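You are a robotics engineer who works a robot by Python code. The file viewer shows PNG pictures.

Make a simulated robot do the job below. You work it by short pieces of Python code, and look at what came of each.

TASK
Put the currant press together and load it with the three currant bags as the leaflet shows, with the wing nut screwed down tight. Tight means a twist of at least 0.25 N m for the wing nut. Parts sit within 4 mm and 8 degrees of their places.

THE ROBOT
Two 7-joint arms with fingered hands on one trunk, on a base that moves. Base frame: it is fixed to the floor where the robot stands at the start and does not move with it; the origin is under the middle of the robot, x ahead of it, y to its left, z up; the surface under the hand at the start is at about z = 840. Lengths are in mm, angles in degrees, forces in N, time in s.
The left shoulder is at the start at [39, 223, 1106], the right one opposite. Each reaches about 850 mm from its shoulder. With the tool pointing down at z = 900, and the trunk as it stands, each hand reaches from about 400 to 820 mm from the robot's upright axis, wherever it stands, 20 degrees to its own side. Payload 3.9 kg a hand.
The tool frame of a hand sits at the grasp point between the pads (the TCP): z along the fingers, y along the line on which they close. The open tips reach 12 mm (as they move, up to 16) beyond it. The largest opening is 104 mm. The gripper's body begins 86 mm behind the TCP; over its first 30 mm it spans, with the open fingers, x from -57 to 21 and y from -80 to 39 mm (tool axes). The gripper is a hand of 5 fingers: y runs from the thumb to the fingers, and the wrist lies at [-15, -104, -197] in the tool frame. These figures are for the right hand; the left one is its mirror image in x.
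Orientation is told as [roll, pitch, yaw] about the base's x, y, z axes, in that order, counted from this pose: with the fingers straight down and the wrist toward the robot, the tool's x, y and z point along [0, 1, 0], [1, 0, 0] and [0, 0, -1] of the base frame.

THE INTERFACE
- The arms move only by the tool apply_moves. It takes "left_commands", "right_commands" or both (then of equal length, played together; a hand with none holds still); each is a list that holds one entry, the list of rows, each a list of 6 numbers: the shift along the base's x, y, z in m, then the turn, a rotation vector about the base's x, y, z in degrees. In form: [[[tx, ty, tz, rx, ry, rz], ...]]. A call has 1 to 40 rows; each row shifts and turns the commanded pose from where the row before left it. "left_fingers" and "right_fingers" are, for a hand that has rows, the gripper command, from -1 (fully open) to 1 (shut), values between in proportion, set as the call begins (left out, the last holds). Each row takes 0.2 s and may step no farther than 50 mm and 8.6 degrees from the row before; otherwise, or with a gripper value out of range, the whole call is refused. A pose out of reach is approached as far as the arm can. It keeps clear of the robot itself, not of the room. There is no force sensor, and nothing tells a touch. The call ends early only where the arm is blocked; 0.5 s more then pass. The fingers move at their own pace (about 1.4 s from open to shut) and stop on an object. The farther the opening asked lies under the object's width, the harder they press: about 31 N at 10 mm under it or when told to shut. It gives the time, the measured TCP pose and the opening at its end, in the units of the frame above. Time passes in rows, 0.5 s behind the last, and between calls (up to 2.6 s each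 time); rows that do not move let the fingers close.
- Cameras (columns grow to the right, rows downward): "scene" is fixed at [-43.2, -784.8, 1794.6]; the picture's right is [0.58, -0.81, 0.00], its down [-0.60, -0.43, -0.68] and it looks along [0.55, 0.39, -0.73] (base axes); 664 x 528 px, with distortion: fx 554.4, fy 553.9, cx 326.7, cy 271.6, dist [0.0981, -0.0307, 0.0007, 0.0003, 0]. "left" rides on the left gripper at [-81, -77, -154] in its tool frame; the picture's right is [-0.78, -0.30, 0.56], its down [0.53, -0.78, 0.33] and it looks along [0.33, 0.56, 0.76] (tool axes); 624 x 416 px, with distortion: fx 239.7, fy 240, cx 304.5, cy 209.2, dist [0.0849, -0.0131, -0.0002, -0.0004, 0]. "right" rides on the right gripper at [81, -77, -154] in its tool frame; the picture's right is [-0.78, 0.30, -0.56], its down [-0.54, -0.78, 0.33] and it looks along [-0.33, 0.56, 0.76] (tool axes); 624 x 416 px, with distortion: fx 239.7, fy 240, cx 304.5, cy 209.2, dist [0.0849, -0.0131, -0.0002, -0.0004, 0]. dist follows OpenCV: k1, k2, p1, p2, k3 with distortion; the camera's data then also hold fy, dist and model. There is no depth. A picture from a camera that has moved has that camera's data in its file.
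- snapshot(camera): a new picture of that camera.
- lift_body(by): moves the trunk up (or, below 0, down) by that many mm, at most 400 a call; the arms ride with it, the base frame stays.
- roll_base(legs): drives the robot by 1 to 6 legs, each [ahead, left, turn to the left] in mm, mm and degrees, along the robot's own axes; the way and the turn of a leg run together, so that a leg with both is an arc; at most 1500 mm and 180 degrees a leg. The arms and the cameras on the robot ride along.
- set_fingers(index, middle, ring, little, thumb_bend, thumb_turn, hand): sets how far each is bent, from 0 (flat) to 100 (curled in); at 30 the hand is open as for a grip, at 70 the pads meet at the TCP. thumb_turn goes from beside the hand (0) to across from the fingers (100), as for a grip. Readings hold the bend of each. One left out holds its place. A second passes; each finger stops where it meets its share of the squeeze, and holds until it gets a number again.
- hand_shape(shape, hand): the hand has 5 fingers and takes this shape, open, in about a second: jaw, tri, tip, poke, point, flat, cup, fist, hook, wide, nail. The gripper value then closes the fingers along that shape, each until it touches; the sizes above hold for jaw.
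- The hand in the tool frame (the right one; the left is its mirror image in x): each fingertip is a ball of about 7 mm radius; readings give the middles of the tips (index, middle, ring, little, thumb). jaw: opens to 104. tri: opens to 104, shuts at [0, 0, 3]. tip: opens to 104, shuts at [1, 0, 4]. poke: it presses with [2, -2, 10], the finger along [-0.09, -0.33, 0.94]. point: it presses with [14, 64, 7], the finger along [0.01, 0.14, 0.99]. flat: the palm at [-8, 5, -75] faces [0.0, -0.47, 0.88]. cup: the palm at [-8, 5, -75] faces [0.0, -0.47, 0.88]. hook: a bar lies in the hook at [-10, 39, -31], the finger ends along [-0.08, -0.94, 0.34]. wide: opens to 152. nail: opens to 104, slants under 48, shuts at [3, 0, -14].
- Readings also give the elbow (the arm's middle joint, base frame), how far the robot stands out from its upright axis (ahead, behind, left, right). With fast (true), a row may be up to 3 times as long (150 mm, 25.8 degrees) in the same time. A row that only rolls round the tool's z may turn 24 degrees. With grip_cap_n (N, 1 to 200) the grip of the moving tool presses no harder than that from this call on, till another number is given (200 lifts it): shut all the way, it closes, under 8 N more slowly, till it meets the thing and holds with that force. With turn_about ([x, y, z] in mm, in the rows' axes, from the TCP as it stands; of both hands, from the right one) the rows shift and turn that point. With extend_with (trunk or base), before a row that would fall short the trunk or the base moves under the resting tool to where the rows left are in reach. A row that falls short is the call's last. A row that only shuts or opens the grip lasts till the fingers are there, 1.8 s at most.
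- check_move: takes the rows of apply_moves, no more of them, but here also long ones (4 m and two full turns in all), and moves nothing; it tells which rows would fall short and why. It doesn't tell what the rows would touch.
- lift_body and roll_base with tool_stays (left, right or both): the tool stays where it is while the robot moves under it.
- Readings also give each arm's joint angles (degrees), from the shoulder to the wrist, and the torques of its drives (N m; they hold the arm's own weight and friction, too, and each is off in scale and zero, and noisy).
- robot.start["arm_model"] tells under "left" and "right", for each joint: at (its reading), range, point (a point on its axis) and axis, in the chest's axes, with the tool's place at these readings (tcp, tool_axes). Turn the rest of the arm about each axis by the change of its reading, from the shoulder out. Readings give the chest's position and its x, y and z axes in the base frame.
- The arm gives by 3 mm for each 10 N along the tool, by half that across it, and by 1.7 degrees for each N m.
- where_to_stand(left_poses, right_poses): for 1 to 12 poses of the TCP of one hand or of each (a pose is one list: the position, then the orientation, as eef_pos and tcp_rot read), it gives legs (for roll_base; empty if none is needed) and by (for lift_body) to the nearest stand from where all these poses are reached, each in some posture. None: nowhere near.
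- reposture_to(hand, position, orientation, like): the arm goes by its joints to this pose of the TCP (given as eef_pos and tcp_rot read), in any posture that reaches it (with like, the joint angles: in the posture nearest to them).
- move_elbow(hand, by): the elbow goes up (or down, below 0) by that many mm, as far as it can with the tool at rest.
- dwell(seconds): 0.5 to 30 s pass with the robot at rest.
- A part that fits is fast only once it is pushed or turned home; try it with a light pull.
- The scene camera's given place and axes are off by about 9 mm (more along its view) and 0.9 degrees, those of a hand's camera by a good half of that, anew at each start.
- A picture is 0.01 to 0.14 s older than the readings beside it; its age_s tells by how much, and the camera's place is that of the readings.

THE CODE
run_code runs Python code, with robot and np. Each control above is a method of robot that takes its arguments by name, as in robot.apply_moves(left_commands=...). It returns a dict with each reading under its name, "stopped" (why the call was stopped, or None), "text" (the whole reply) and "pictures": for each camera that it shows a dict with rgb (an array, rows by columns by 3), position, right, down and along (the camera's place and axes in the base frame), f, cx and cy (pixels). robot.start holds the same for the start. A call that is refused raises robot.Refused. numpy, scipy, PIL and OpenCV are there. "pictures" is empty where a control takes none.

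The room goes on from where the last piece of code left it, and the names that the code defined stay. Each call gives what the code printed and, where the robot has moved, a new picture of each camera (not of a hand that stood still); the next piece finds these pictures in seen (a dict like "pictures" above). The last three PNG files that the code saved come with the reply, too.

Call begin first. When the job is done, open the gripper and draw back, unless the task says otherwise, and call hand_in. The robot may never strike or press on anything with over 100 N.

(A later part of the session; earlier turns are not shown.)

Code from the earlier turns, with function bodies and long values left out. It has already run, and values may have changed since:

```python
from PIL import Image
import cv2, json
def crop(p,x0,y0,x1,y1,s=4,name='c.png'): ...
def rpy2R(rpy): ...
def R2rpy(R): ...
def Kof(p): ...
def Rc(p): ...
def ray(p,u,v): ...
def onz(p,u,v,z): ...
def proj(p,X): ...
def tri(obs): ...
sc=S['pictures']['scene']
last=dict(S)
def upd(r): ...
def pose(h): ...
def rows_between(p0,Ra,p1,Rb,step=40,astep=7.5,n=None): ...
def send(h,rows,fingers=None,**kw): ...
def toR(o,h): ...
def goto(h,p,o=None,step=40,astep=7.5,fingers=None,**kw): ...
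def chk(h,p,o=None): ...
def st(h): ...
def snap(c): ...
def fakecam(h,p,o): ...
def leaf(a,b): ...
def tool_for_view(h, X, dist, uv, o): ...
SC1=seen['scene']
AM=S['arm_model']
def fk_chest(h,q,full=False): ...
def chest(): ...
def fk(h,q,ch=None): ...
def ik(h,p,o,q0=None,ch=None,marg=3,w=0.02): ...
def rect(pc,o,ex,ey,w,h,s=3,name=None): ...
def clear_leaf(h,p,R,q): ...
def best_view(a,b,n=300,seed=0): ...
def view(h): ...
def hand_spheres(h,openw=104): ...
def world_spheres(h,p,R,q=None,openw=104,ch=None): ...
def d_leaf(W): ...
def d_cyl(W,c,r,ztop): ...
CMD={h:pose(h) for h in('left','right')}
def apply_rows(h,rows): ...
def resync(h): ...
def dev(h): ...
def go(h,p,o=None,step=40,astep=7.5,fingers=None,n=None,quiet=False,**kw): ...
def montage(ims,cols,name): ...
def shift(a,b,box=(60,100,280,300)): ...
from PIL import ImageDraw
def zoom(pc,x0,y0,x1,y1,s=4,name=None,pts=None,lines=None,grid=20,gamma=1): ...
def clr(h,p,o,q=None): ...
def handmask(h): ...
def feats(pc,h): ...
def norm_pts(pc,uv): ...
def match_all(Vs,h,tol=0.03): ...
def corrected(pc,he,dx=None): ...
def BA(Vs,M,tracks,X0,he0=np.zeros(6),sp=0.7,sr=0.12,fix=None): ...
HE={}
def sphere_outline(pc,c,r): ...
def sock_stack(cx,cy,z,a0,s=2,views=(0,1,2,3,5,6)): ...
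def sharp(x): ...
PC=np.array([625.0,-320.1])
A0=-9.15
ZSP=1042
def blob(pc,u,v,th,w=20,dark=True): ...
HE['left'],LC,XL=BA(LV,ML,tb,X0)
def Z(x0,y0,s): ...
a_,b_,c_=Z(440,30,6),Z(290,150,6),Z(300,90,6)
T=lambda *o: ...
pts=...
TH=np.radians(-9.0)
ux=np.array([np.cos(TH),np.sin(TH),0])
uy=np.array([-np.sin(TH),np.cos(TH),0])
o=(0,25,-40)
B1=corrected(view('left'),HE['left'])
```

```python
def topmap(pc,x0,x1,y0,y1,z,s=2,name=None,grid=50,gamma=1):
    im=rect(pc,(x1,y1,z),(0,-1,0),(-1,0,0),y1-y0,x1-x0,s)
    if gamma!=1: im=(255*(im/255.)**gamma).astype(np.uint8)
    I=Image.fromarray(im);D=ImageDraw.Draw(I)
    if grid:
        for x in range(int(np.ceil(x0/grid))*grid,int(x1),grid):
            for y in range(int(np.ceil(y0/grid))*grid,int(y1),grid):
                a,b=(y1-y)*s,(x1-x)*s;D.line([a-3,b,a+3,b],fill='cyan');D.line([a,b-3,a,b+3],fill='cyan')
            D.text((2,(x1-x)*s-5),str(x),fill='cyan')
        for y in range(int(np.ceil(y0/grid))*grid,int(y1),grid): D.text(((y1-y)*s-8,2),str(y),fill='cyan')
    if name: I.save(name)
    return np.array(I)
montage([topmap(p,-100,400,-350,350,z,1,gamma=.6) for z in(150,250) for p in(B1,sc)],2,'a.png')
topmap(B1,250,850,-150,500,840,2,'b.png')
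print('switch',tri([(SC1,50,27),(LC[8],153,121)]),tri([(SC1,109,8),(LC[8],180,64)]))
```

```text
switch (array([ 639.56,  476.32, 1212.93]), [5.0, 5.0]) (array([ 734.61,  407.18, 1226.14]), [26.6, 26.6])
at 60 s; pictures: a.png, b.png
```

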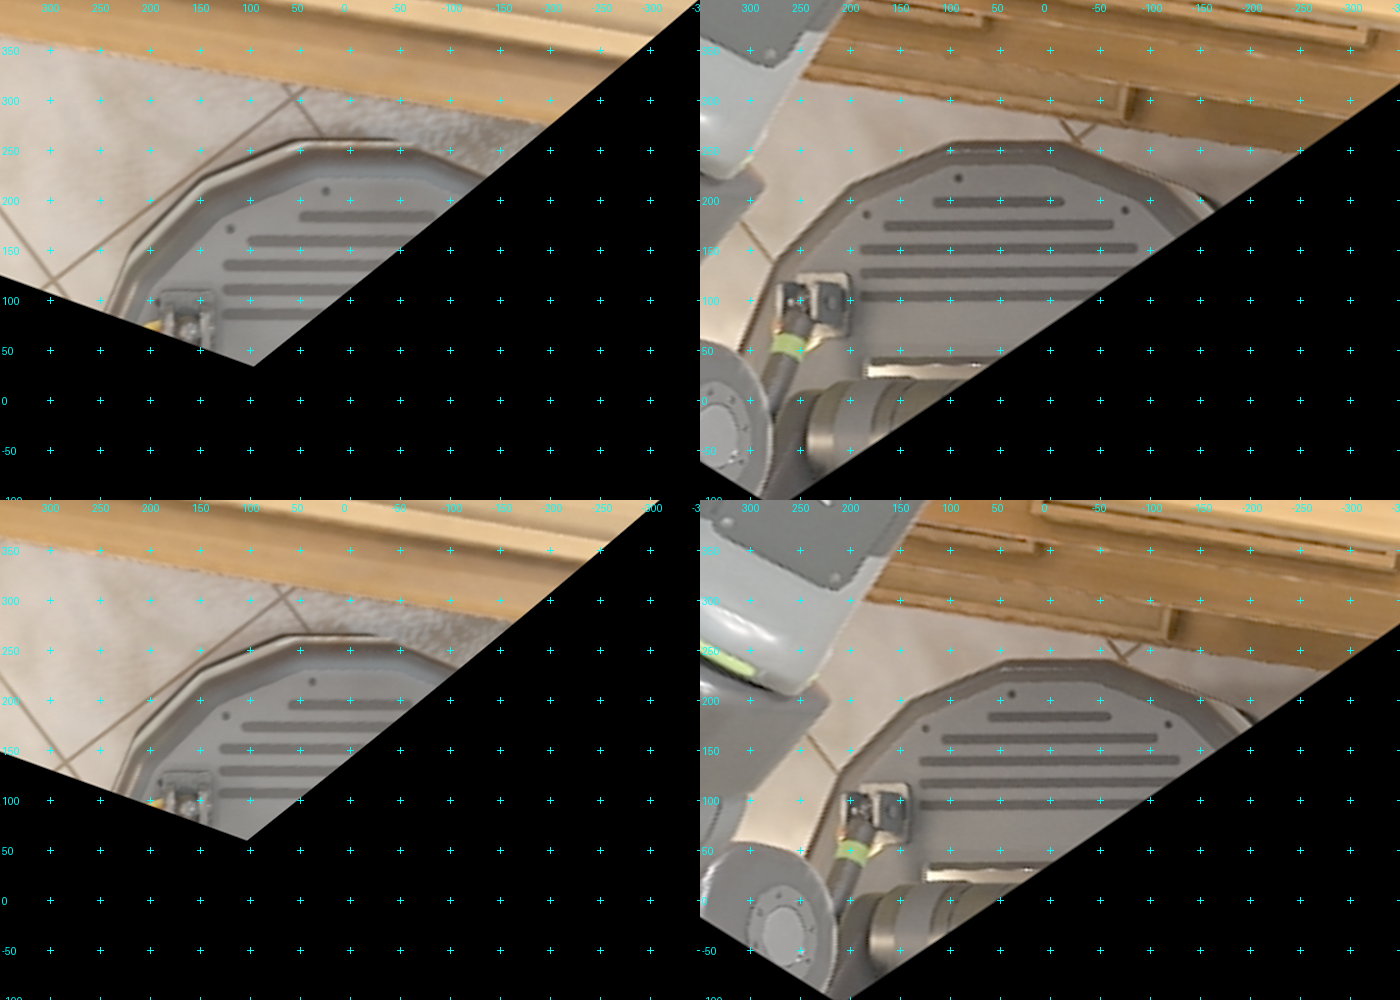

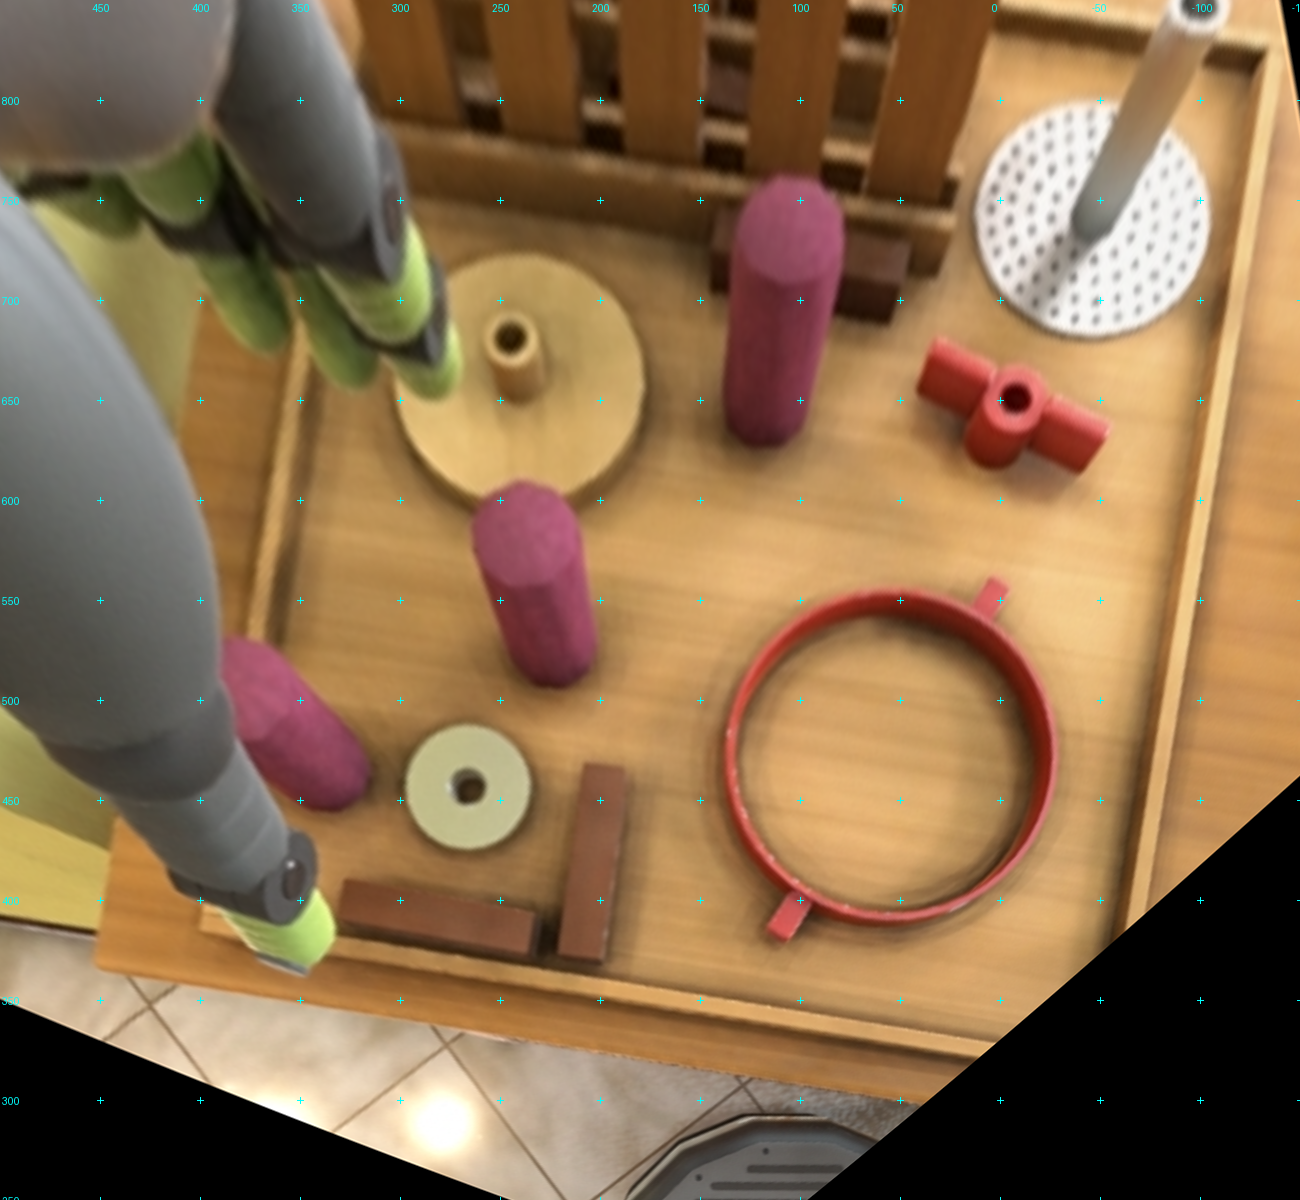

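```python
def body(r):
    upd(r);resync('left');resync('right')
    print('chest',last['chest position'],'ax',np.round(last['chest axes'][0],3),'xyh',last['robot x, y, heading'],'out',last['stands out'],'trav',last['trunk travel left (down, up)']);st('left');st('right');return r
body(robot.lift_body(by=80));body(robot.lift_body(by=80))
```

```text
chest [-21.4, -1.4, 1190.4] ax [ 1.    0.   -0.03] xyh [-0.6, -2.9, -0.1] out [480.0, 365.0, 581.0, 610.0] trav [-306.0, 86.0]
left [ 398.6  230.4 1141.7] [  0.2  -0.4 -10.2] open 103.3 q [ 89.8  62.6 -55.  126.8  79.3 -94.4  50. ] t 62.0
right [ 401.3 -330.5 1140.9] [ 0.  -0.3 10. ] open 103.6 q [ 68.4  73.3 -31.4 120.5  82.1 -93.2  30.6] t 62.0
chest [-29.2, -0.6, 1270.0] ax [ 1.  0. -0.] xyh [-0.6, -2.9, -0.1] out [480.0, 307.0, 567.0, 604.0] trav [-386.0, 6.0]
left [ 399.9  231.4 1220.2] [  0.2  -0.4 -10.2] open 103.3 q [  76.1   56.5  -40.3  125.5   74.4 -102.5   47.1] t 63.6
right [ 402.6 -330.3 1220.7] [ 0.  -0.5 10. ] open 103.6 q [ 61.5  68.7 -24.  119.1  78.8 -97.3  29.2] t 63.6
at 64 s; pictures: scene, right, left
```

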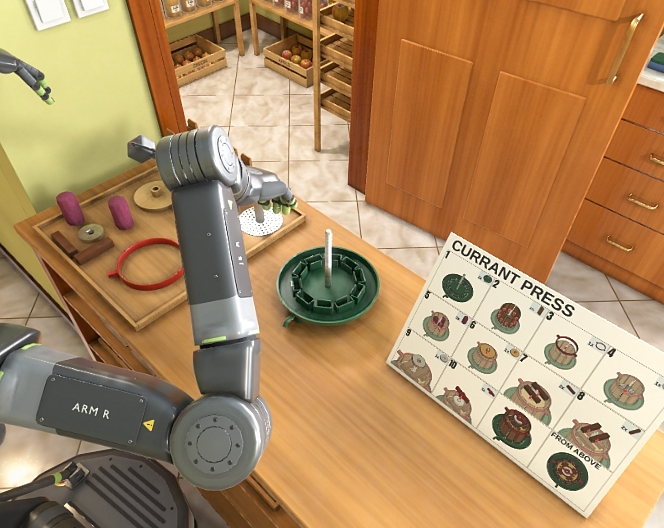

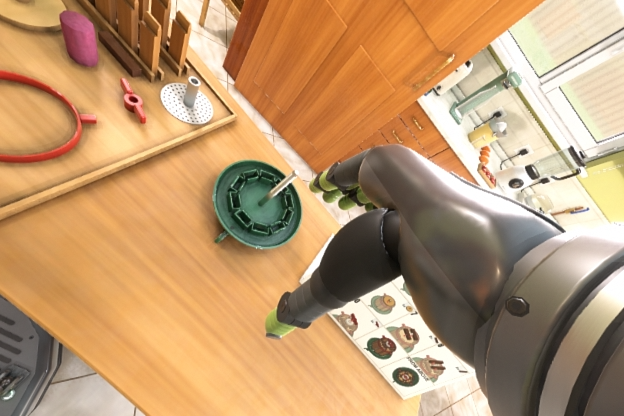

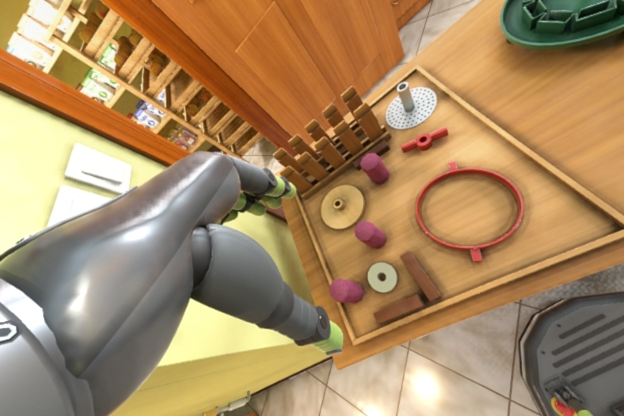

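```python
def rodr(a,t):
    K=np.array([[0,-a[2],a[1]],[a[2],0,-a[0]],[-a[1],a[0],0]]);return np.eye(3)+np.sin(t)*K+(1-np.cos(t))*K@K
AX={h:np.array([np.array(a)/np.linalg.norm(a) for a in AM[h]['axis']]) for h in AM};PT={h:np.array(AM[h]['point']) for h in AM};RG={h:np.array(AM[h]['range']) for h in AM}
def fkJ(h,q):
    R=np.eye(3);t=np.zeros(3);A=np.zeros((7,3));P=np.zeros((7,3));dq=np.radians(q-np.array(AM[h]['at']))
    for i in range(7):
        A[i]=R@AX[h][i];P[i]=R@PT[h][i]+t;Ri=rodr(AX[h][i],dq[i]);t=t+R@(PT[h][i]-Ri@PT[h][i]);R=R@Ri
    X=R@np.array(AM[h]['tcp'])+t;return X,R@np.array(AM[h]['tool_axes']).T,np.r_[np.cross(A,X-P).T,A.T*200],P
def fik(h,p,R,q0,ch,marg=4,it=40):
    c,C=ch;p=C.T@(p-c);R=C.T@R;q=np.array(q0,float);lo=RG[h][:,0]+marg;hi=RG[h][:,1]-marg;lo=lo.copy();lo[3]=18
    for k in range(it):
        X,Rq,J,P=fkJ(h,q);er=np.r_[p-X,200*cv2.Rodrigues(R@Rq.T)[0].ravel()];n=np.linalg.norm(er)
        if n<0.2: break
        if n>80: er*=80/n
        free=np.ones(7,bool)
        for _ in range(3):
            Jf=J*free;d=np.degrees(Jf.T@np.linalg.solve(Jf@Jf.T+100*np.eye(6),er));bad=free&(((q<=lo+1e-6)&(d<0))|((q>=hi-1e-6)&(d>0)))
            if not bad.any(): break
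            free&=~bad
        q=np.clip(q+d,lo,hi)
    return q,n
def chest_for(x,y,hd,z):
    fx=np.interp(z,[1109,1190,1270],[0,-21,-29]);pt=np.interp(z,[1109,1190,1270],[5.8,1.7,0])
    Rz=rodr([0,0,1],np.radians(hd));return np.array([x,y,z])+Rz@[fx,0,0],Rz@rodr([0,1,0],np.radians(pt))
TH=np.radians(A0);ux=np.array([np.cos(TH),np.sin(TH),0]);uy=np.array([-np.sin(TH),np.cos(TH),0]);uz=np.array([0,0,1.])
def W(a,b,z): return a*ux+b*uy+z*uz
def tf(X): X=np.array(X);return np.array([X@ux,X@uy,X[2]])
PCt=tf([*PC,0])[:2];print(PCt)
def sockpos(nrel,z,r=69): a=np.radians(nrel);return W(PCt[0]+r*np.cos(a),PCt[1]+r*np.sin(a),z)
def Ry(rel): return rpy2R((0,0,A0+rel))
def path_ok(h,poses,q,ch):
    worst=0
    for (pa,ya),(pb,yb) in zip(poses[:-1],poses[1:]):
        n=int(max(np.linalg.norm(pb-pa)/100,abs(yb-ya)/25,1))+1
        for t in np.linspace(0,1,n+1)[1:]:
            q,er=fik(h,pa+(pb-pa)*t,Ry(ya+(yb-ya)*t),q,ch,it=25)
        worst=max(worst,er)
    return worst,q
import time;t0=time.time()
for hd in (40,60,80):
  for b in (-50,50,150):
    for z in (1200,1270):
        B=W(0,b,0);ch=chest_for(B[0],B[1],hd+A0,z);home=(W(560,-50,1100),0)
        q0,er=fik('right',home[0],Ry(0),[90,70,-50,90,70,-90,0],ch,it=80)
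        out=[]
        for tgt in [(W(769,391,965),0),(W(769,171,965),0),(sockpos(180,995),0),(sockpos(108,995),-72),(sockpos(72,995),-108),(sockpos(-108,995),72),(sockpos(-72,995),108),(sockpos(-36,995),144),(sockpos(72,995),72),(sockpos(-72,995),-72),(sockpos(0,995),0),(sockpos(36,995),36),(sockpos(-36,995),-36)]:
            w,q=path_ok('right',[home,(tgt[0]+[0,0,60],tgt[1]),tgt],q0,ch);out.append(int(w))
        print(hd,b,z,int(er),out)
print(time.time()-t0)
```

```text
[ 667.95 -216.64]
40 -50 1200 0 [109, 0, 0, 0, 0, 0, 0, 31, 0, 0, 0, 0, 0]
40 -50 1270 0 [124, 10, 0, 0, 0, 0, 0, 33, 0, 0, 0, 0, 0]
40 50 1200 0 [55, 0, 0, 0, 0, 0, 8, 46, 0, 0, 0, 0, 0]
40 50 1270 0 [67, 0, 0, 0, 0, 0, 11, 47, 0, 0, 0, 0, 0]
40 150 1200 0 [7, 0, 0, 0, 0, 0, 41, 69, 0, 0, 0, 0, 0]
40 150 1270 0 [19, 0, 0, 0, 0, 0, 43, 70, 0, 0, 0, 0, 0]
60 -50 1200 0 [51, 0, 0, 0, 0, 0, 0, 14, 0, 0, 0, 0, 0]
60 -50 1270 0 [63, 0, 0, 0, 0, 0, 0, 11, 0, 0, 0, 0, 0]
60 50 1200 0 [0, 0, 21, 0, 0, 0, 2, 41, 0, 0, 0, 0, 0]
60 50 1270 0 [10, 0, 6, 0, 0, 0, 2, 36, 0, 0, 0, 0, 0]
60 150 1200 0 [0, 0, 9, 0, 0, 0, 41, 61, 0, 0, 0, 0, 0]
60 150 1270 2 [0, 0, 38, 0, 0, 0, 41, 60, 0, 0, 0, 0, 0]
80 -50 1200 0 [1, 0, 86, 0, 0, 22, 0, 47, 0, 0, 0, 0, 0]
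80 -50 1270 12 [11, 0, 86, 0, 0, 28, 0, 16, 1, 0, 20, 9, 23]
80 50 1200 41 [0, 0, 68, 9, 0, 9, 20, 42, 0, 11, 0, 0, 0]
80 50 1270 56 [0, 0, 63, 0, 0, 10, 17, 37, 0, 4, 0, 0, 5]
80 150 1200 98 [0, 0, 36, 46, 0, 19, 65, 78, 0, 0, 0, 0, 0]
80 150 1270 130 [0, 0, 74, 0, 0, 17, 61, 101, 0, 0, 0, 0, 0]
5.3634233474731445
at 64 s; pictures: none, as the robot has not moved
```

```python
pR=np.array([450,-150,1200.]);oR=(30,0,0);RR=rpy2R(oR);ch=chest()
qR,er=fik('right',pR,RR,last['right_joint angles'],ch);print(qR,er)
WR=world_spheres('right',pR,RR,qR);Xc=pR+RR@[0,0,-45]
rng=np.random.default_rng(1);best=[]
for _ in range(4000):
    o=(rng.uniform(-45,10),rng.uniform(-30,20),rng.uniform(-70,0));dist=rng.uniform(220,300);uv=(rng.uniform(420,520),rng.uniform(120,300))
    p,d=tool_for_view('left',Xc,dist,uv,o);cs=-d@RR[:,0]
    if cs>0.985: best.append((cs,p,o))
best.sort(key=lambda t:-t[0]);print(len(best))
for cs,p,o in best[:40]:
    q,er=fik('left',p,rpy2R(o),last['left_joint angles'],ch);WL=world_spheres('left',p,rpy2R(o),q)
    dm=(np.linalg.norm(WL[:,None,:3]-WR[None,:,:3],axis=2)-WL[:,None,3]-WR[None,:,3]).min()
    if er<1 and dm>50: print(round(cs,3),p,np.round(o),q.round(),round(dm));break
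pL,oL=p,o
```

```text
[ 59.34  46.29 -30.6  119.85  67.82 -88.38  64.61] 0.022770398615634325
196
1.0 [ 529.25   -7.09 1206.02] [-31.  -6. -32.] [ 72.  22. -44.  85.  78. -75.  28.] 102
at 64 s; pictures: none, as the robot has not moved
```

```python
go('right',pR,oR);go('left',pL,oL)
def shape(h,s): upd(robot.hand_shape(shape=s,hand=h))
def grip(h,f,**kw):
    r=send(h,[[0]*6],f,**kw);print(h,'opening',last[h+'_opening'],'bend',last[h+'_bend'],'tips',last[h+'_fingertips']);return r
def side(name=None):
    c=corrected(snap('left'),HE['left']);P,R=pose('right');im=rect(c,P+R@[0,-100,-140],R[:,1],R[:,2],200,170,3)
    I=Image.fromarray(im);D=ImageDraw.Draw(I)
    for y in range(-100,101,20):
        for z in range(-140,31,20): a,b=(y+100)*3,(z+140)*3;D.line([a-2,b,a+2,b],fill='blue');D.line([a,b-2,a,b+2],fill='blue')
        D.text(((y+100)*3,0),str(y),fill='blue')
    for z in range(-140,31,20): D.text((0,(z+140)*3),str(z),fill='blue')
    return np.array(I)
shape('right','tri');ims=[]
for f in(-1,0.3,0.73,1):
    grip('right',f);ims.append(side())
montage(ims,2,'a.png')
```

```text
right [ 450.1 -148.2 1203.2] [29.8  0.2  0.2] dev [0.1 1.8 3.2] [-0.2  0.2  0.2] op 103.6 q [ 60  46 -30 120  68 -89  65]
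left [ 531.6   -9.9 1207.2] [-31.2  -5.6 -32.3] dev [ 2.35 -2.81  1.18] [-0.03  0.38 -0.09] op 103.3 q [ 72  21 -43  85  77 -76  28]
right opening 102.1 bend [31.0, 30.0, 95.0, 96.0, 30.0, 97.0] tips [[8.9, 57.9, 3.6], [-9.0, 58.4, 4.1], [-24.8, -8.1, -55.1], [-36.4, -7.6, -61.3], [0.0, -59.9, 2.1]]
right opening 38.2 bend [56.0, 56.0, 95.0, 96.0, 55.0, 100.0] tips [[8.4, 25.6, 3.5], [-7.9, 23.5, 3.1], [-24.7, -7.3, -55.5], [-36.1, -8.0, -61.9], [0.3, -25.7, 2.9]]
right opening 13.8 bend [68.0, 67.0, 96.0, 97.0, 65.0, 100.0] tips [[8.1, 10.9, 2.6], [-9.0, 11.9, 3.0], [-24.9, -7.1, -56.5], [-36.3, -7.5, -63.2], [0.1, -9.6, 0.7]]
right opening 0.0 bend [70.0, 71.0, 95.0, 96.0, 70.0, 100.0] tips [[9.4, 2.8, 3.9], [-8.8, 2.6, 4.0], [-24.9, -7.1, -56.5], [-35.9, -7.9, -62.2], [0.0, -4.7, 2.6]]
at 74 s; pictures: scene, right, left, a.png
```

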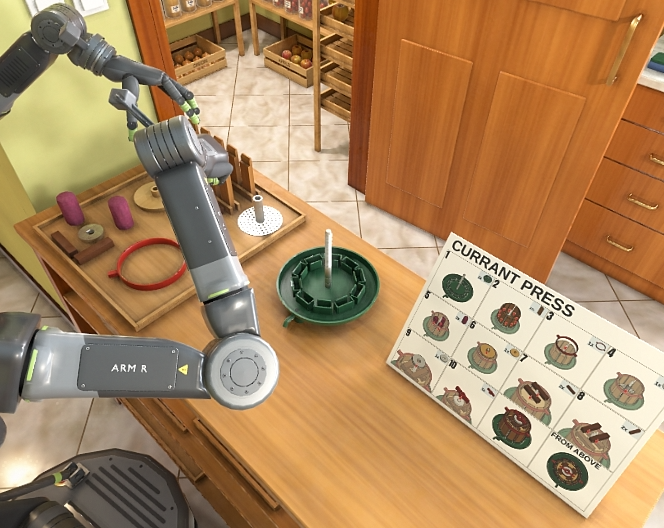

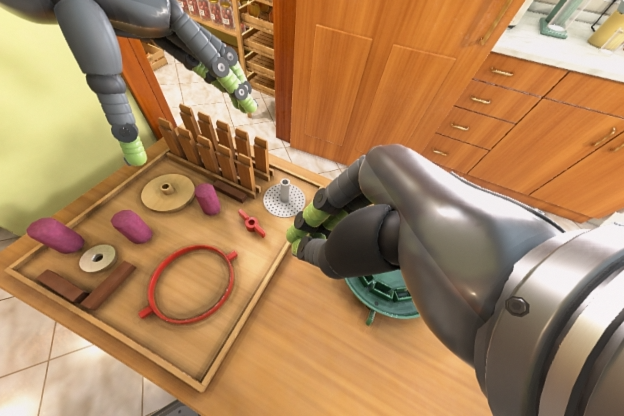

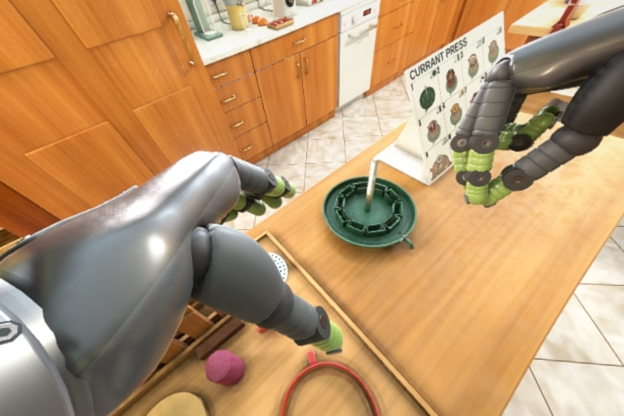

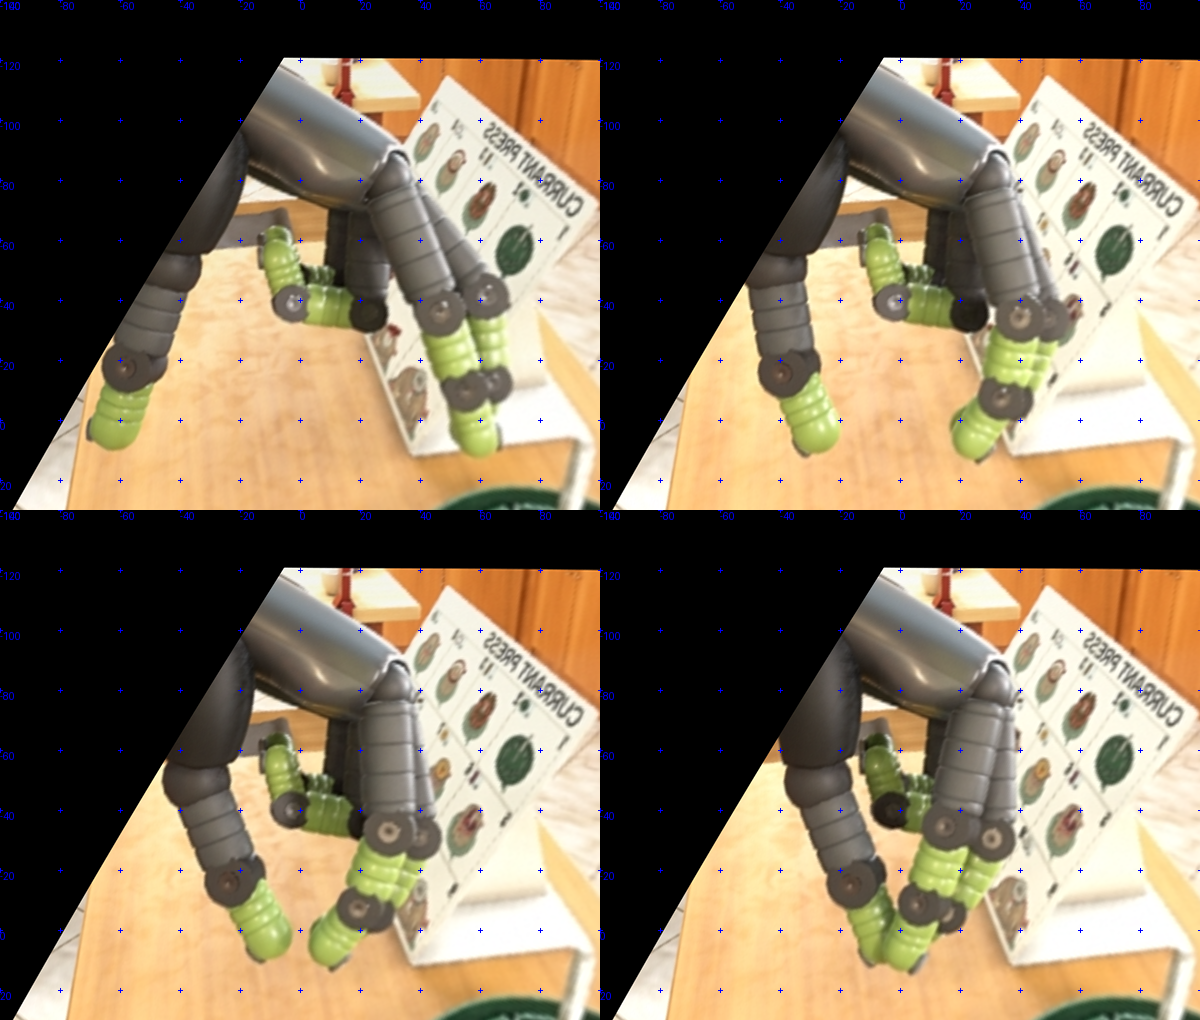

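```python
go('left',(420,260,1200),(0,0,0));grip('right',0.4)
ch=chest()
for p,o in [((150,-560,1200),(0,30,-100)),((100,-600,1200),(20,0,-130)),((200,-560,1200),(0,0,-120))]:
    q,er=fik('right',np.array(p,float),rpy2R(o),last['right_joint angles'],ch,it=80);c=fakecam('right',p,o);print(q.round(),round(er,1),proj(c,[[-300,-300,0],[-300,-300,600],[-100,-450,300]]).round().tolist())
```

```text
left [ 418.3  259.1 1203. ] [-0.1  0.4  0. ] dev [-1.7 -0.9  3. ] [-0.1  0.4  0. ] op 103.3 q [  73   58  -42  124   69 -103   52]
right opening 29.5 bend [57.0, 58.0, 95.0, 96.0, 59.0, 100.0] tips [[9.1, 22.9, 4.4], [-8.8, 23.1, 3.3], [-25.1, -7.9, -55.2], [-36.9, -8.4, -62.4], [0.5, -23.9, 3.4]]
[ 57. 131. -51. 110. 107. -94.  87.] 0.2 [[285.0, 263.0], [327.0, 314.0], [276.0, 239.0]]
[  70.  136.  -58.  134.   73. -104.  133.] 0.0 [[336.0, 371.0], [412.0, 383.0], [305.0, 355.0]]
[  33.  119.  -27.  119.   88. -111.  129.] 0.0 [[262.0, 344.0], [336.0, 359.0], [246.0, 321.0]]
at 81 s; pictures: scene, right, left
```

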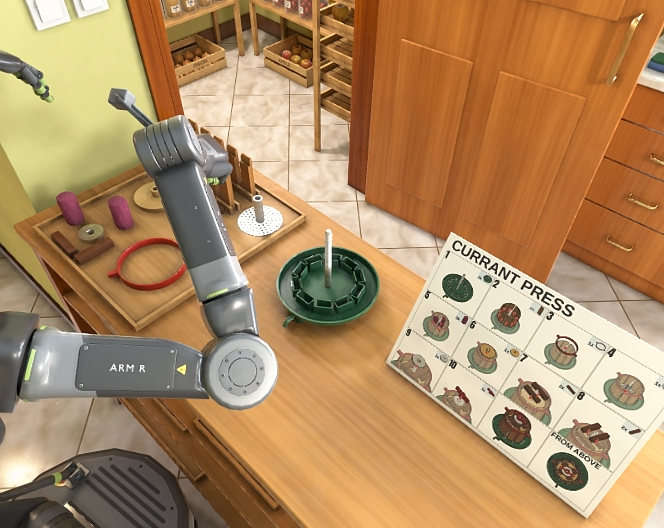

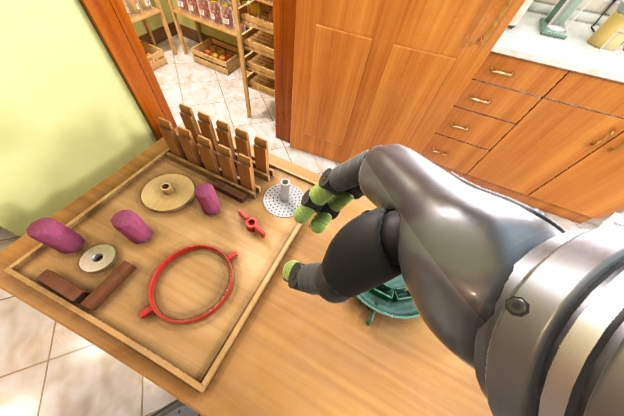

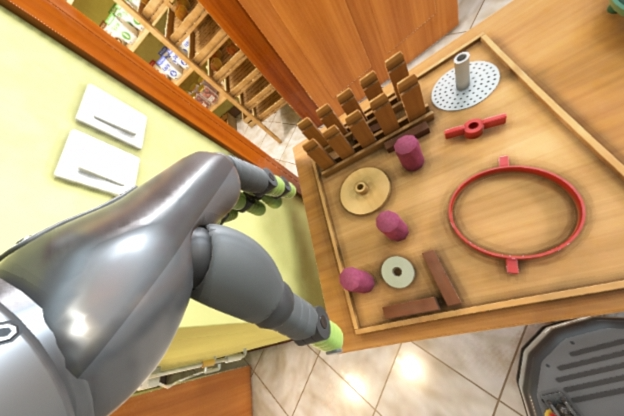

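```python
go('right',(400,-450,1220),(0,0,-30));go('right',(200,-600,1220),(0,35,-100));bk=snap('right');Image.fromarray(bk['rgb']).save('a.png')
go('right',(400,-450,1220),(0,0,-30));go('right',(420,-330,1220),(0,0,-20))
```

```text
right [ 397.5 -449.2 1220.9] [  0.1   0.1 -29.7] dev [-2.5  0.8  0.9] [0.14 0.04 0.3 ] op 29.5 q [  59   78  -25  115   65 -104   51]
right [ 196.6 -600.  1223.1] [  0.3  35.1 -99.7] dev [-3.4 -0.   3.1] [ 0.06 -0.26  0.13] op 29.5 q [  51  120  -42   92  107 -101   82]
right [ 399.8 -447.8 1221.3] [ -0.1   0.1 -29.8] dev [-0.2  2.2  1.3] [-0.04  0.14  0.2 ] op 29.5 q [  1 109  15 114  82 -77  59]
right [ 417.8 -329.6 1220.1] [  0.2   0.3 -20.2] dev [-2.2  0.4  0.1] [ 0.29  0.21 -0.2 ] op 29.5 q [-14 124  27 120  89 -66  70]
at 92 s; pictures: scene, right, a.png
```

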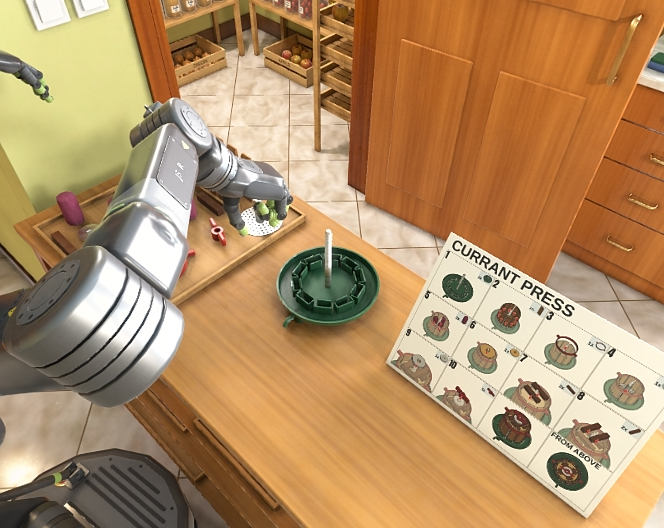

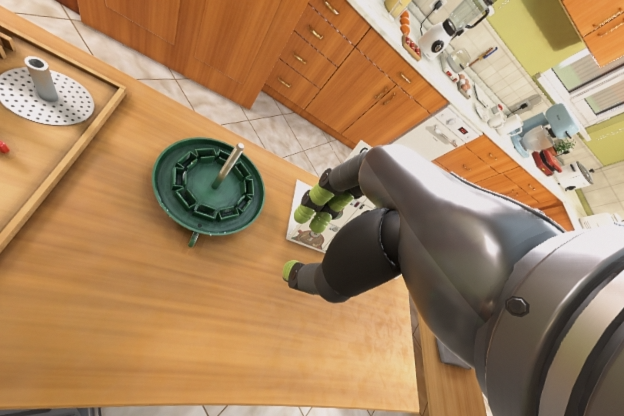

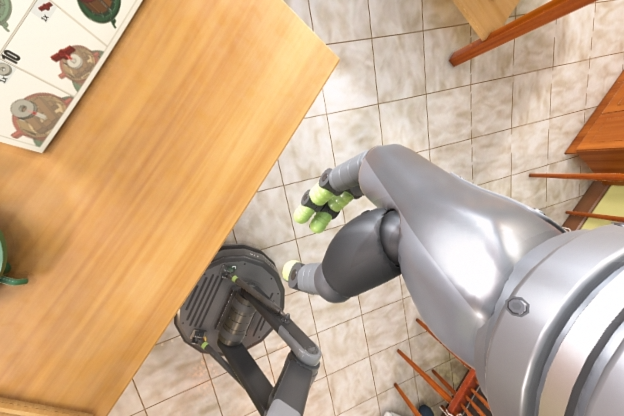

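```python
print('chairs',onz(bk,417,320,0),onz(bk,398,350,0),onz(bk,530,176,0),onz(bk,452,60,0))
print(last['right_elbow'])
upd(robot.move_elbow(hand='right',by=-220));st('right');print(last['right_elbow'])
r=body(robot.roll_base(legs=[[0,0,46]]));print(r['stopped'])
```

```text
chairs [-1416.14  -153.13     0.  ] [-1371.35   111.24     0.  ] [-1765.01 -1512.62     0.  ] [ -689.39 -1808.04     0.  ]
[68.1, -489.6, 1452.7]
right [ 417.5 -330.6 1218.6] [  0.3   0.4 -20.3] open 29.5 q [-66.3 109.   92.1 120.5  74.9 -93.4  66.5] t 93.5
[126.2, -525.8, 1324.4]
chest [-21.1, -21.4, 1272.6] ax [ 0.7   0.71 -0.  ] xyh [6.3, -1.9, 45.7] out [494.0, 304.0, 573.0, 594.0] trav [-387.0, 4.0]
left [ 108.2  478.4 1202.2] [ 0.   0.2 45.5] open 103.3 q [  72.9   58.4  -41.6  123.8   68.4 -102.8   51.7] t 96.0
right [ 529.    66.1 1221.7] [ 0.2  0.4 25.3] open 29.5 q [-66.1 109.   91.9 120.4  74.9 -93.4  66.5] t 96.0
None
at 96 s; pictures: scene, right, left
```

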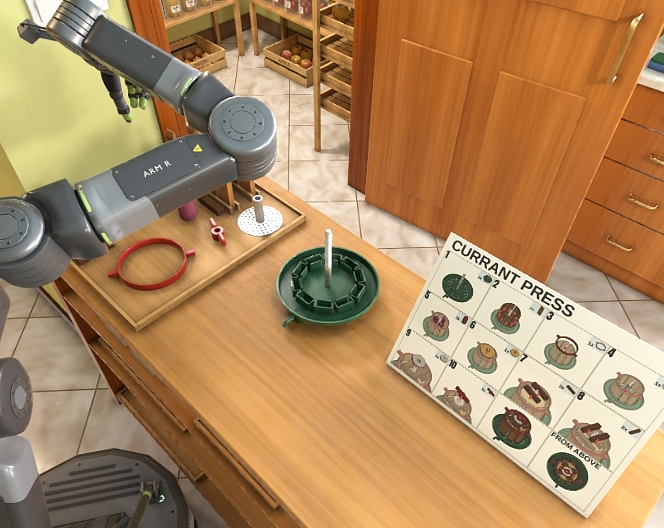

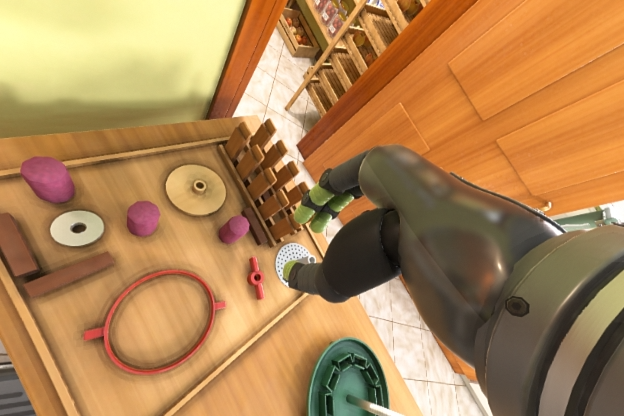

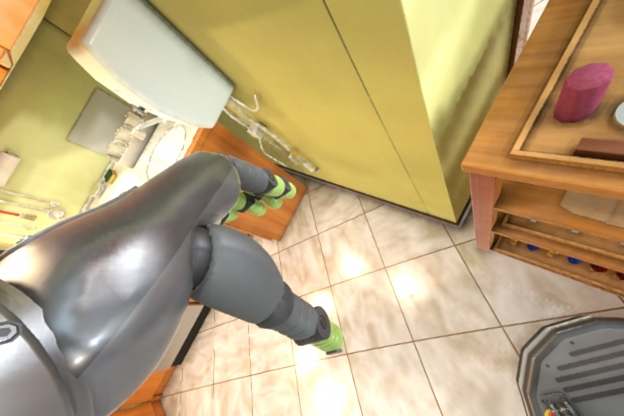

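```python
ch=chest();q,er=fik('right',np.array([560,20,1200.]),Ry(20),[85,75,-50,100,70,-90,40],ch,it=80);print(q,er)
def repost(h,p,R,q):
    r=upd(robot.reposture_to(hand=h,position=list(map(float,p)),orientation=list(map(float,R2rpy(R))),like=list(map(float,q))));CMD[h]=(np.array(p,float),R);st(h);print(dev(h),last[h+'_elbow']);return r
repost('right',[560,20,1200.],Ry(20),q)
body(robot.lift_body(by=-50))
```

```text
[  81.65   73.28  -54.9   120.49   63.93 -105.72   70.06] 0.03845194623799632
right [ 560.6   19.2 1200.2] [-0.1  0.2 10.6] open 29.5 q [-58.4 105.5  84.9 118.5  73.  -99.3  72.6] t 101.9
(array([ 0.6, -0.8,  0.2]), array([-0.14,  0.18, -0.25])) [451.2, -303.5, 1299.0]
chest [-15.6, -17.0, 1195.1] ax [ 0.7   0.71 -0.03] xyh [6.3, -1.9, 45.6] out [493.0, 362.0, 559.0, 598.0] trav [-310.0, 82.0]
left [ 107.5  479.1 1155.1] [-0.1  0.2 45.4] open 103.3 q [  74.6   53.6  -34.   122.5   69.  -111.4   50.1] t 103.2
right [ 561.4   19.  1150.1] [ 0.   0.2 10.6] open 29.5 q [-14.7 113.1  35.  119.5  82.1 -83.9  76.3] t 103.2
at 103 s; pictures: scene, right, left
```

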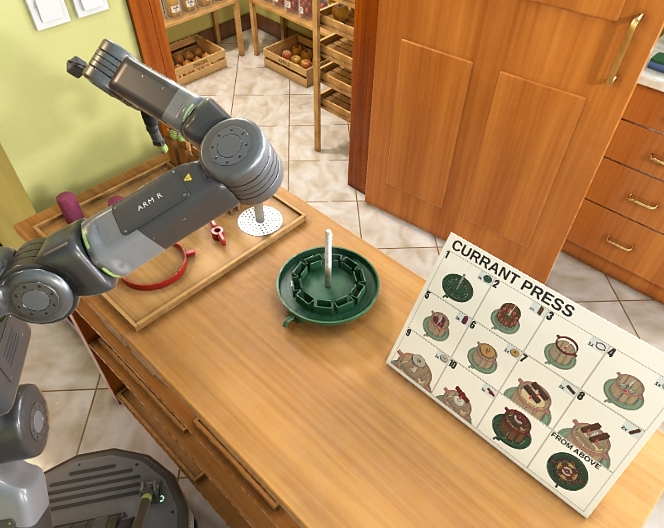

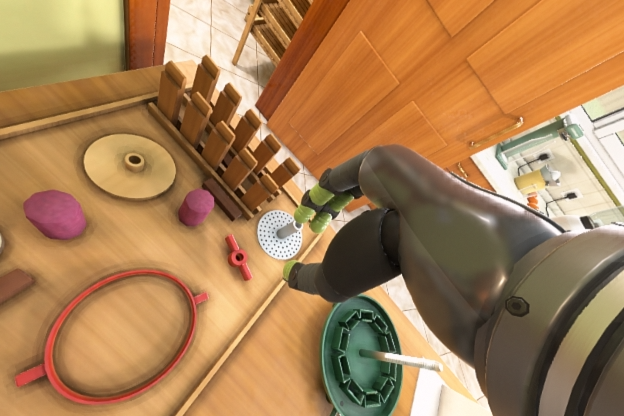

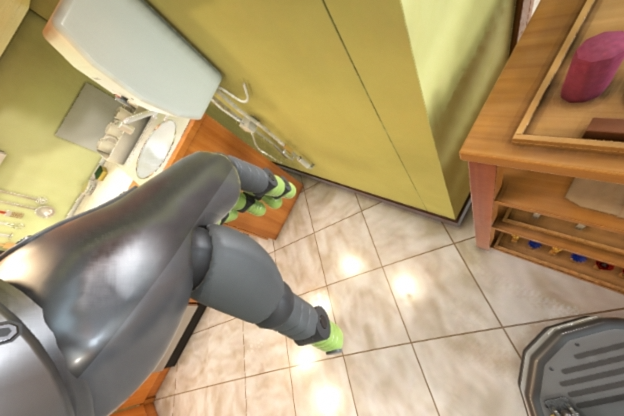

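```python
def cv(h):
    pc=snap(h);c=corrected(pc,HE[h]);c['tcp']=pose(h);c['raw']=pc;c['cmd']=CMD[h];return c
c=cv('right');KN=[XL[0],XL[1],[*PC,ZSP]]
montage([zoom(c,*(np.r_[proj(c,X)[0].round()-16,proj(c,X)[0].round()+16]),10,pts=[X],grid=5) for X in KN],3,'a.png')
ch=chest();q,er=fik('right',np.array([640,120,1150.]),Ry(30),[85,55,-50,80,70,-90,40],ch,it=80);print(q,er)
print(robot.check_move(right_commands=[[list(map(float,x)) for x in rows_between(*CMD['right'],[640,120,1150.],Ry(30))]])['text'])
```

```text
[ 88.15  55.59 -56.88  93.7   57.37 -99.36  50.54] 0.0008987643164694809
every row is in reach
right fingertips at the last pose, as now bent (base frame): [[657.0, 137.0, 1146.0], [663.0, 122.0, 1146.0], [641.0, 95.0, 1205.0], [644.0, 84.0, 1212.0], [616.0, 112.0, 1147.0]]
at 103 s; pictures: scene, a.png
```

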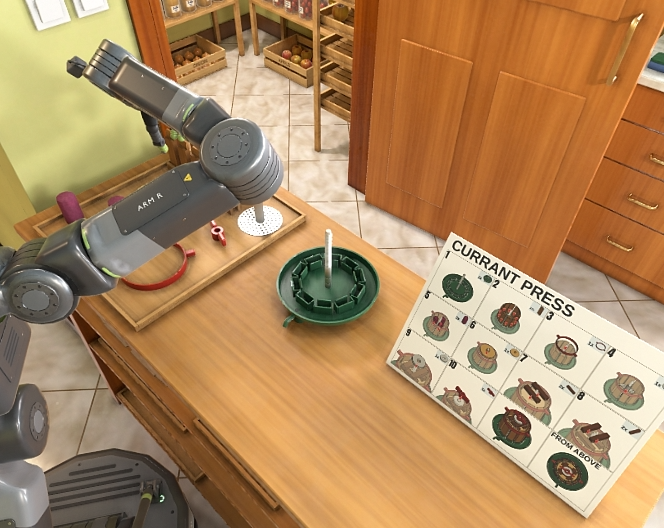

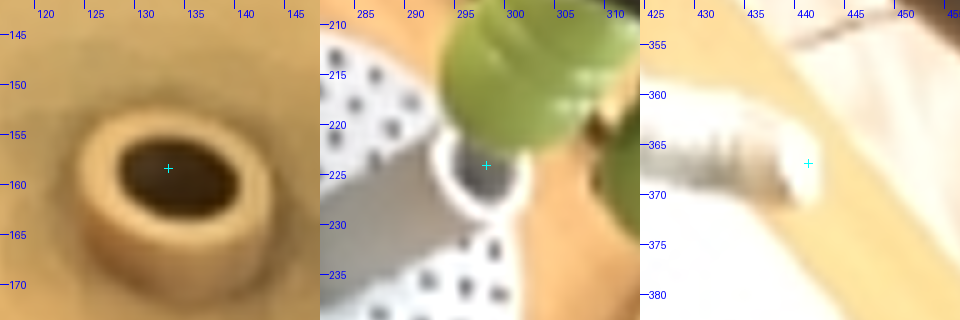

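```python
repost('right',[640,120,1170.],Ry(30),q)
```

```text
right [ 639.6  119.5 1169.9] [ 0.   0.2 20.6] open 29.5 q [ 93.9  55.8 -61.2  92.5  60.2 -99.9  50.8] t 108.1
(array([-0.4, -0.5, -0.1]), array([-0.07,  0.19, -0.25])) [492.9, -189.2, 1215.0]
at 108 s; pictures: scene, right
```

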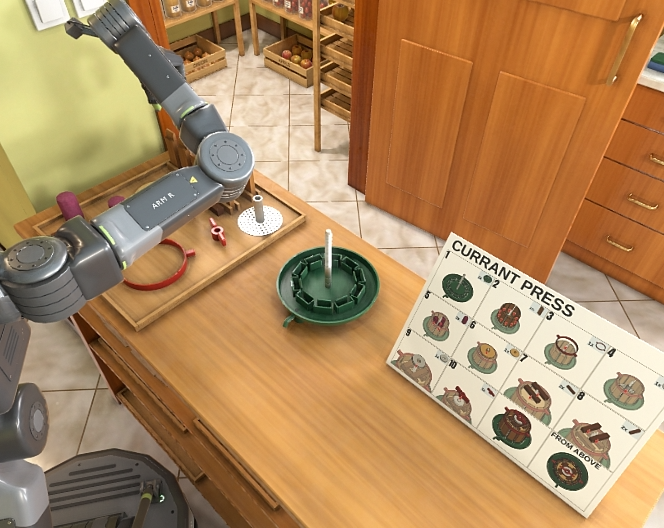

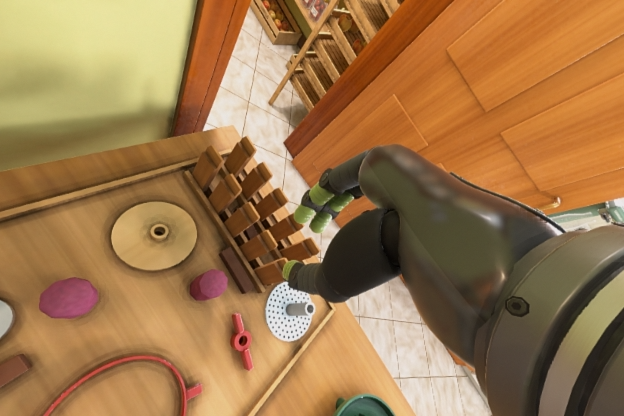

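```python
SP=dict(T=14,Wd=34,H=126,sh=21,shi=19,tn=-2,ch=9,tt=2.5,tw=30)
def stave_edges(P=None):
    P=P or SP;T=P['T']/2;w=P['Wd']/2;E=[]
    for s in(1,-1):
        prof=[(-T,s*w,-P['H']),(-T,s*w,-P['sh']),(P['tn'],s*w,-P['shi']),(P['tn'],s*w,-P['ch']),(P['tt'],s*P['tw']/2,0),(T,s*P['tw']/2,0),(T,s*w,-P['ch']),(T,s*w,-P['H']),(-T,s*w,-P['H'])]
        E.append(np.array(prof,float))
    for a,b in zip(E[0][:-1],E[1][:-1]): E.append(np.array([a,b]))
    return E
def place_edges(E,top,R): return [top+x@R.T for x in E]
def Rz(d): return rodr([0,0,1],np.radians(d))
for k in('e shl','e shr','e tbl','i shl','i shr','h shl'): print(k,tf(pts[k][0]))
RACK={(r,i):np.array([700+69*r,172.8+55*i]) for r in(0,1) for i in range(5)};ZT=975
SV=[]
for p,y in[(W(690,150,1030),0),(W(700,130,1030),55),(W(720,200,1040),-25)]:
    go('right',p,Ry(y));SV.append(cv('right'))
def rack_lines(keys): return sum([place_edges(stave_edges(),W(*RACK[k],ZT),Rz(A0)) for k in keys],[])
for c,n in zip(SV,'abc'):
    u=proj(c,W(715,200,940))[0].round();zoom(c,u[0]-110,u[1]-90,u[0]+110,u[1]+90,5,n+'.png',lines=rack_lines([(0,0),(0,1),(1,0),(1,1)]),gamma=.8)
```

```text
e shl [692.67 189.56 954.4 ]
e shr [693.24 156.21 953.99]
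e tbl [706.82 188.29 974.05]
i shl [760.39 242.91 958.8 ]
i shr [762.68 211.11 954.18]
h shl [762.08 298.08 955.74]
right [ 706.3   40.6 1030.4] [ 0.2  0.3 -9.2] dev [1.23 2.23 0.4 ] [ 0.25  0.26 -0.05] op 29.5 q [ 80  64 -68  92  49 -94  75]
right [ 710.9   17.  1030.9] [ 0.   0.1 46. ] dev [-0.87 -0.03  0.9 ] [-0.07  0.07  0.15] op 29.5 q [ 74  77 -63  87  80 -64  10]
right [ 741.1   84.5 1040.3] [ -0.1   0.2 -34.4] dev [-1.54  1.54  0.3 ] [ 0.03  0.22 -0.25] op 29.5 q [  86   46  -70   66   41 -105   88]
at 116 s; pictures: scene, right, a.png, b.png, c.png
```

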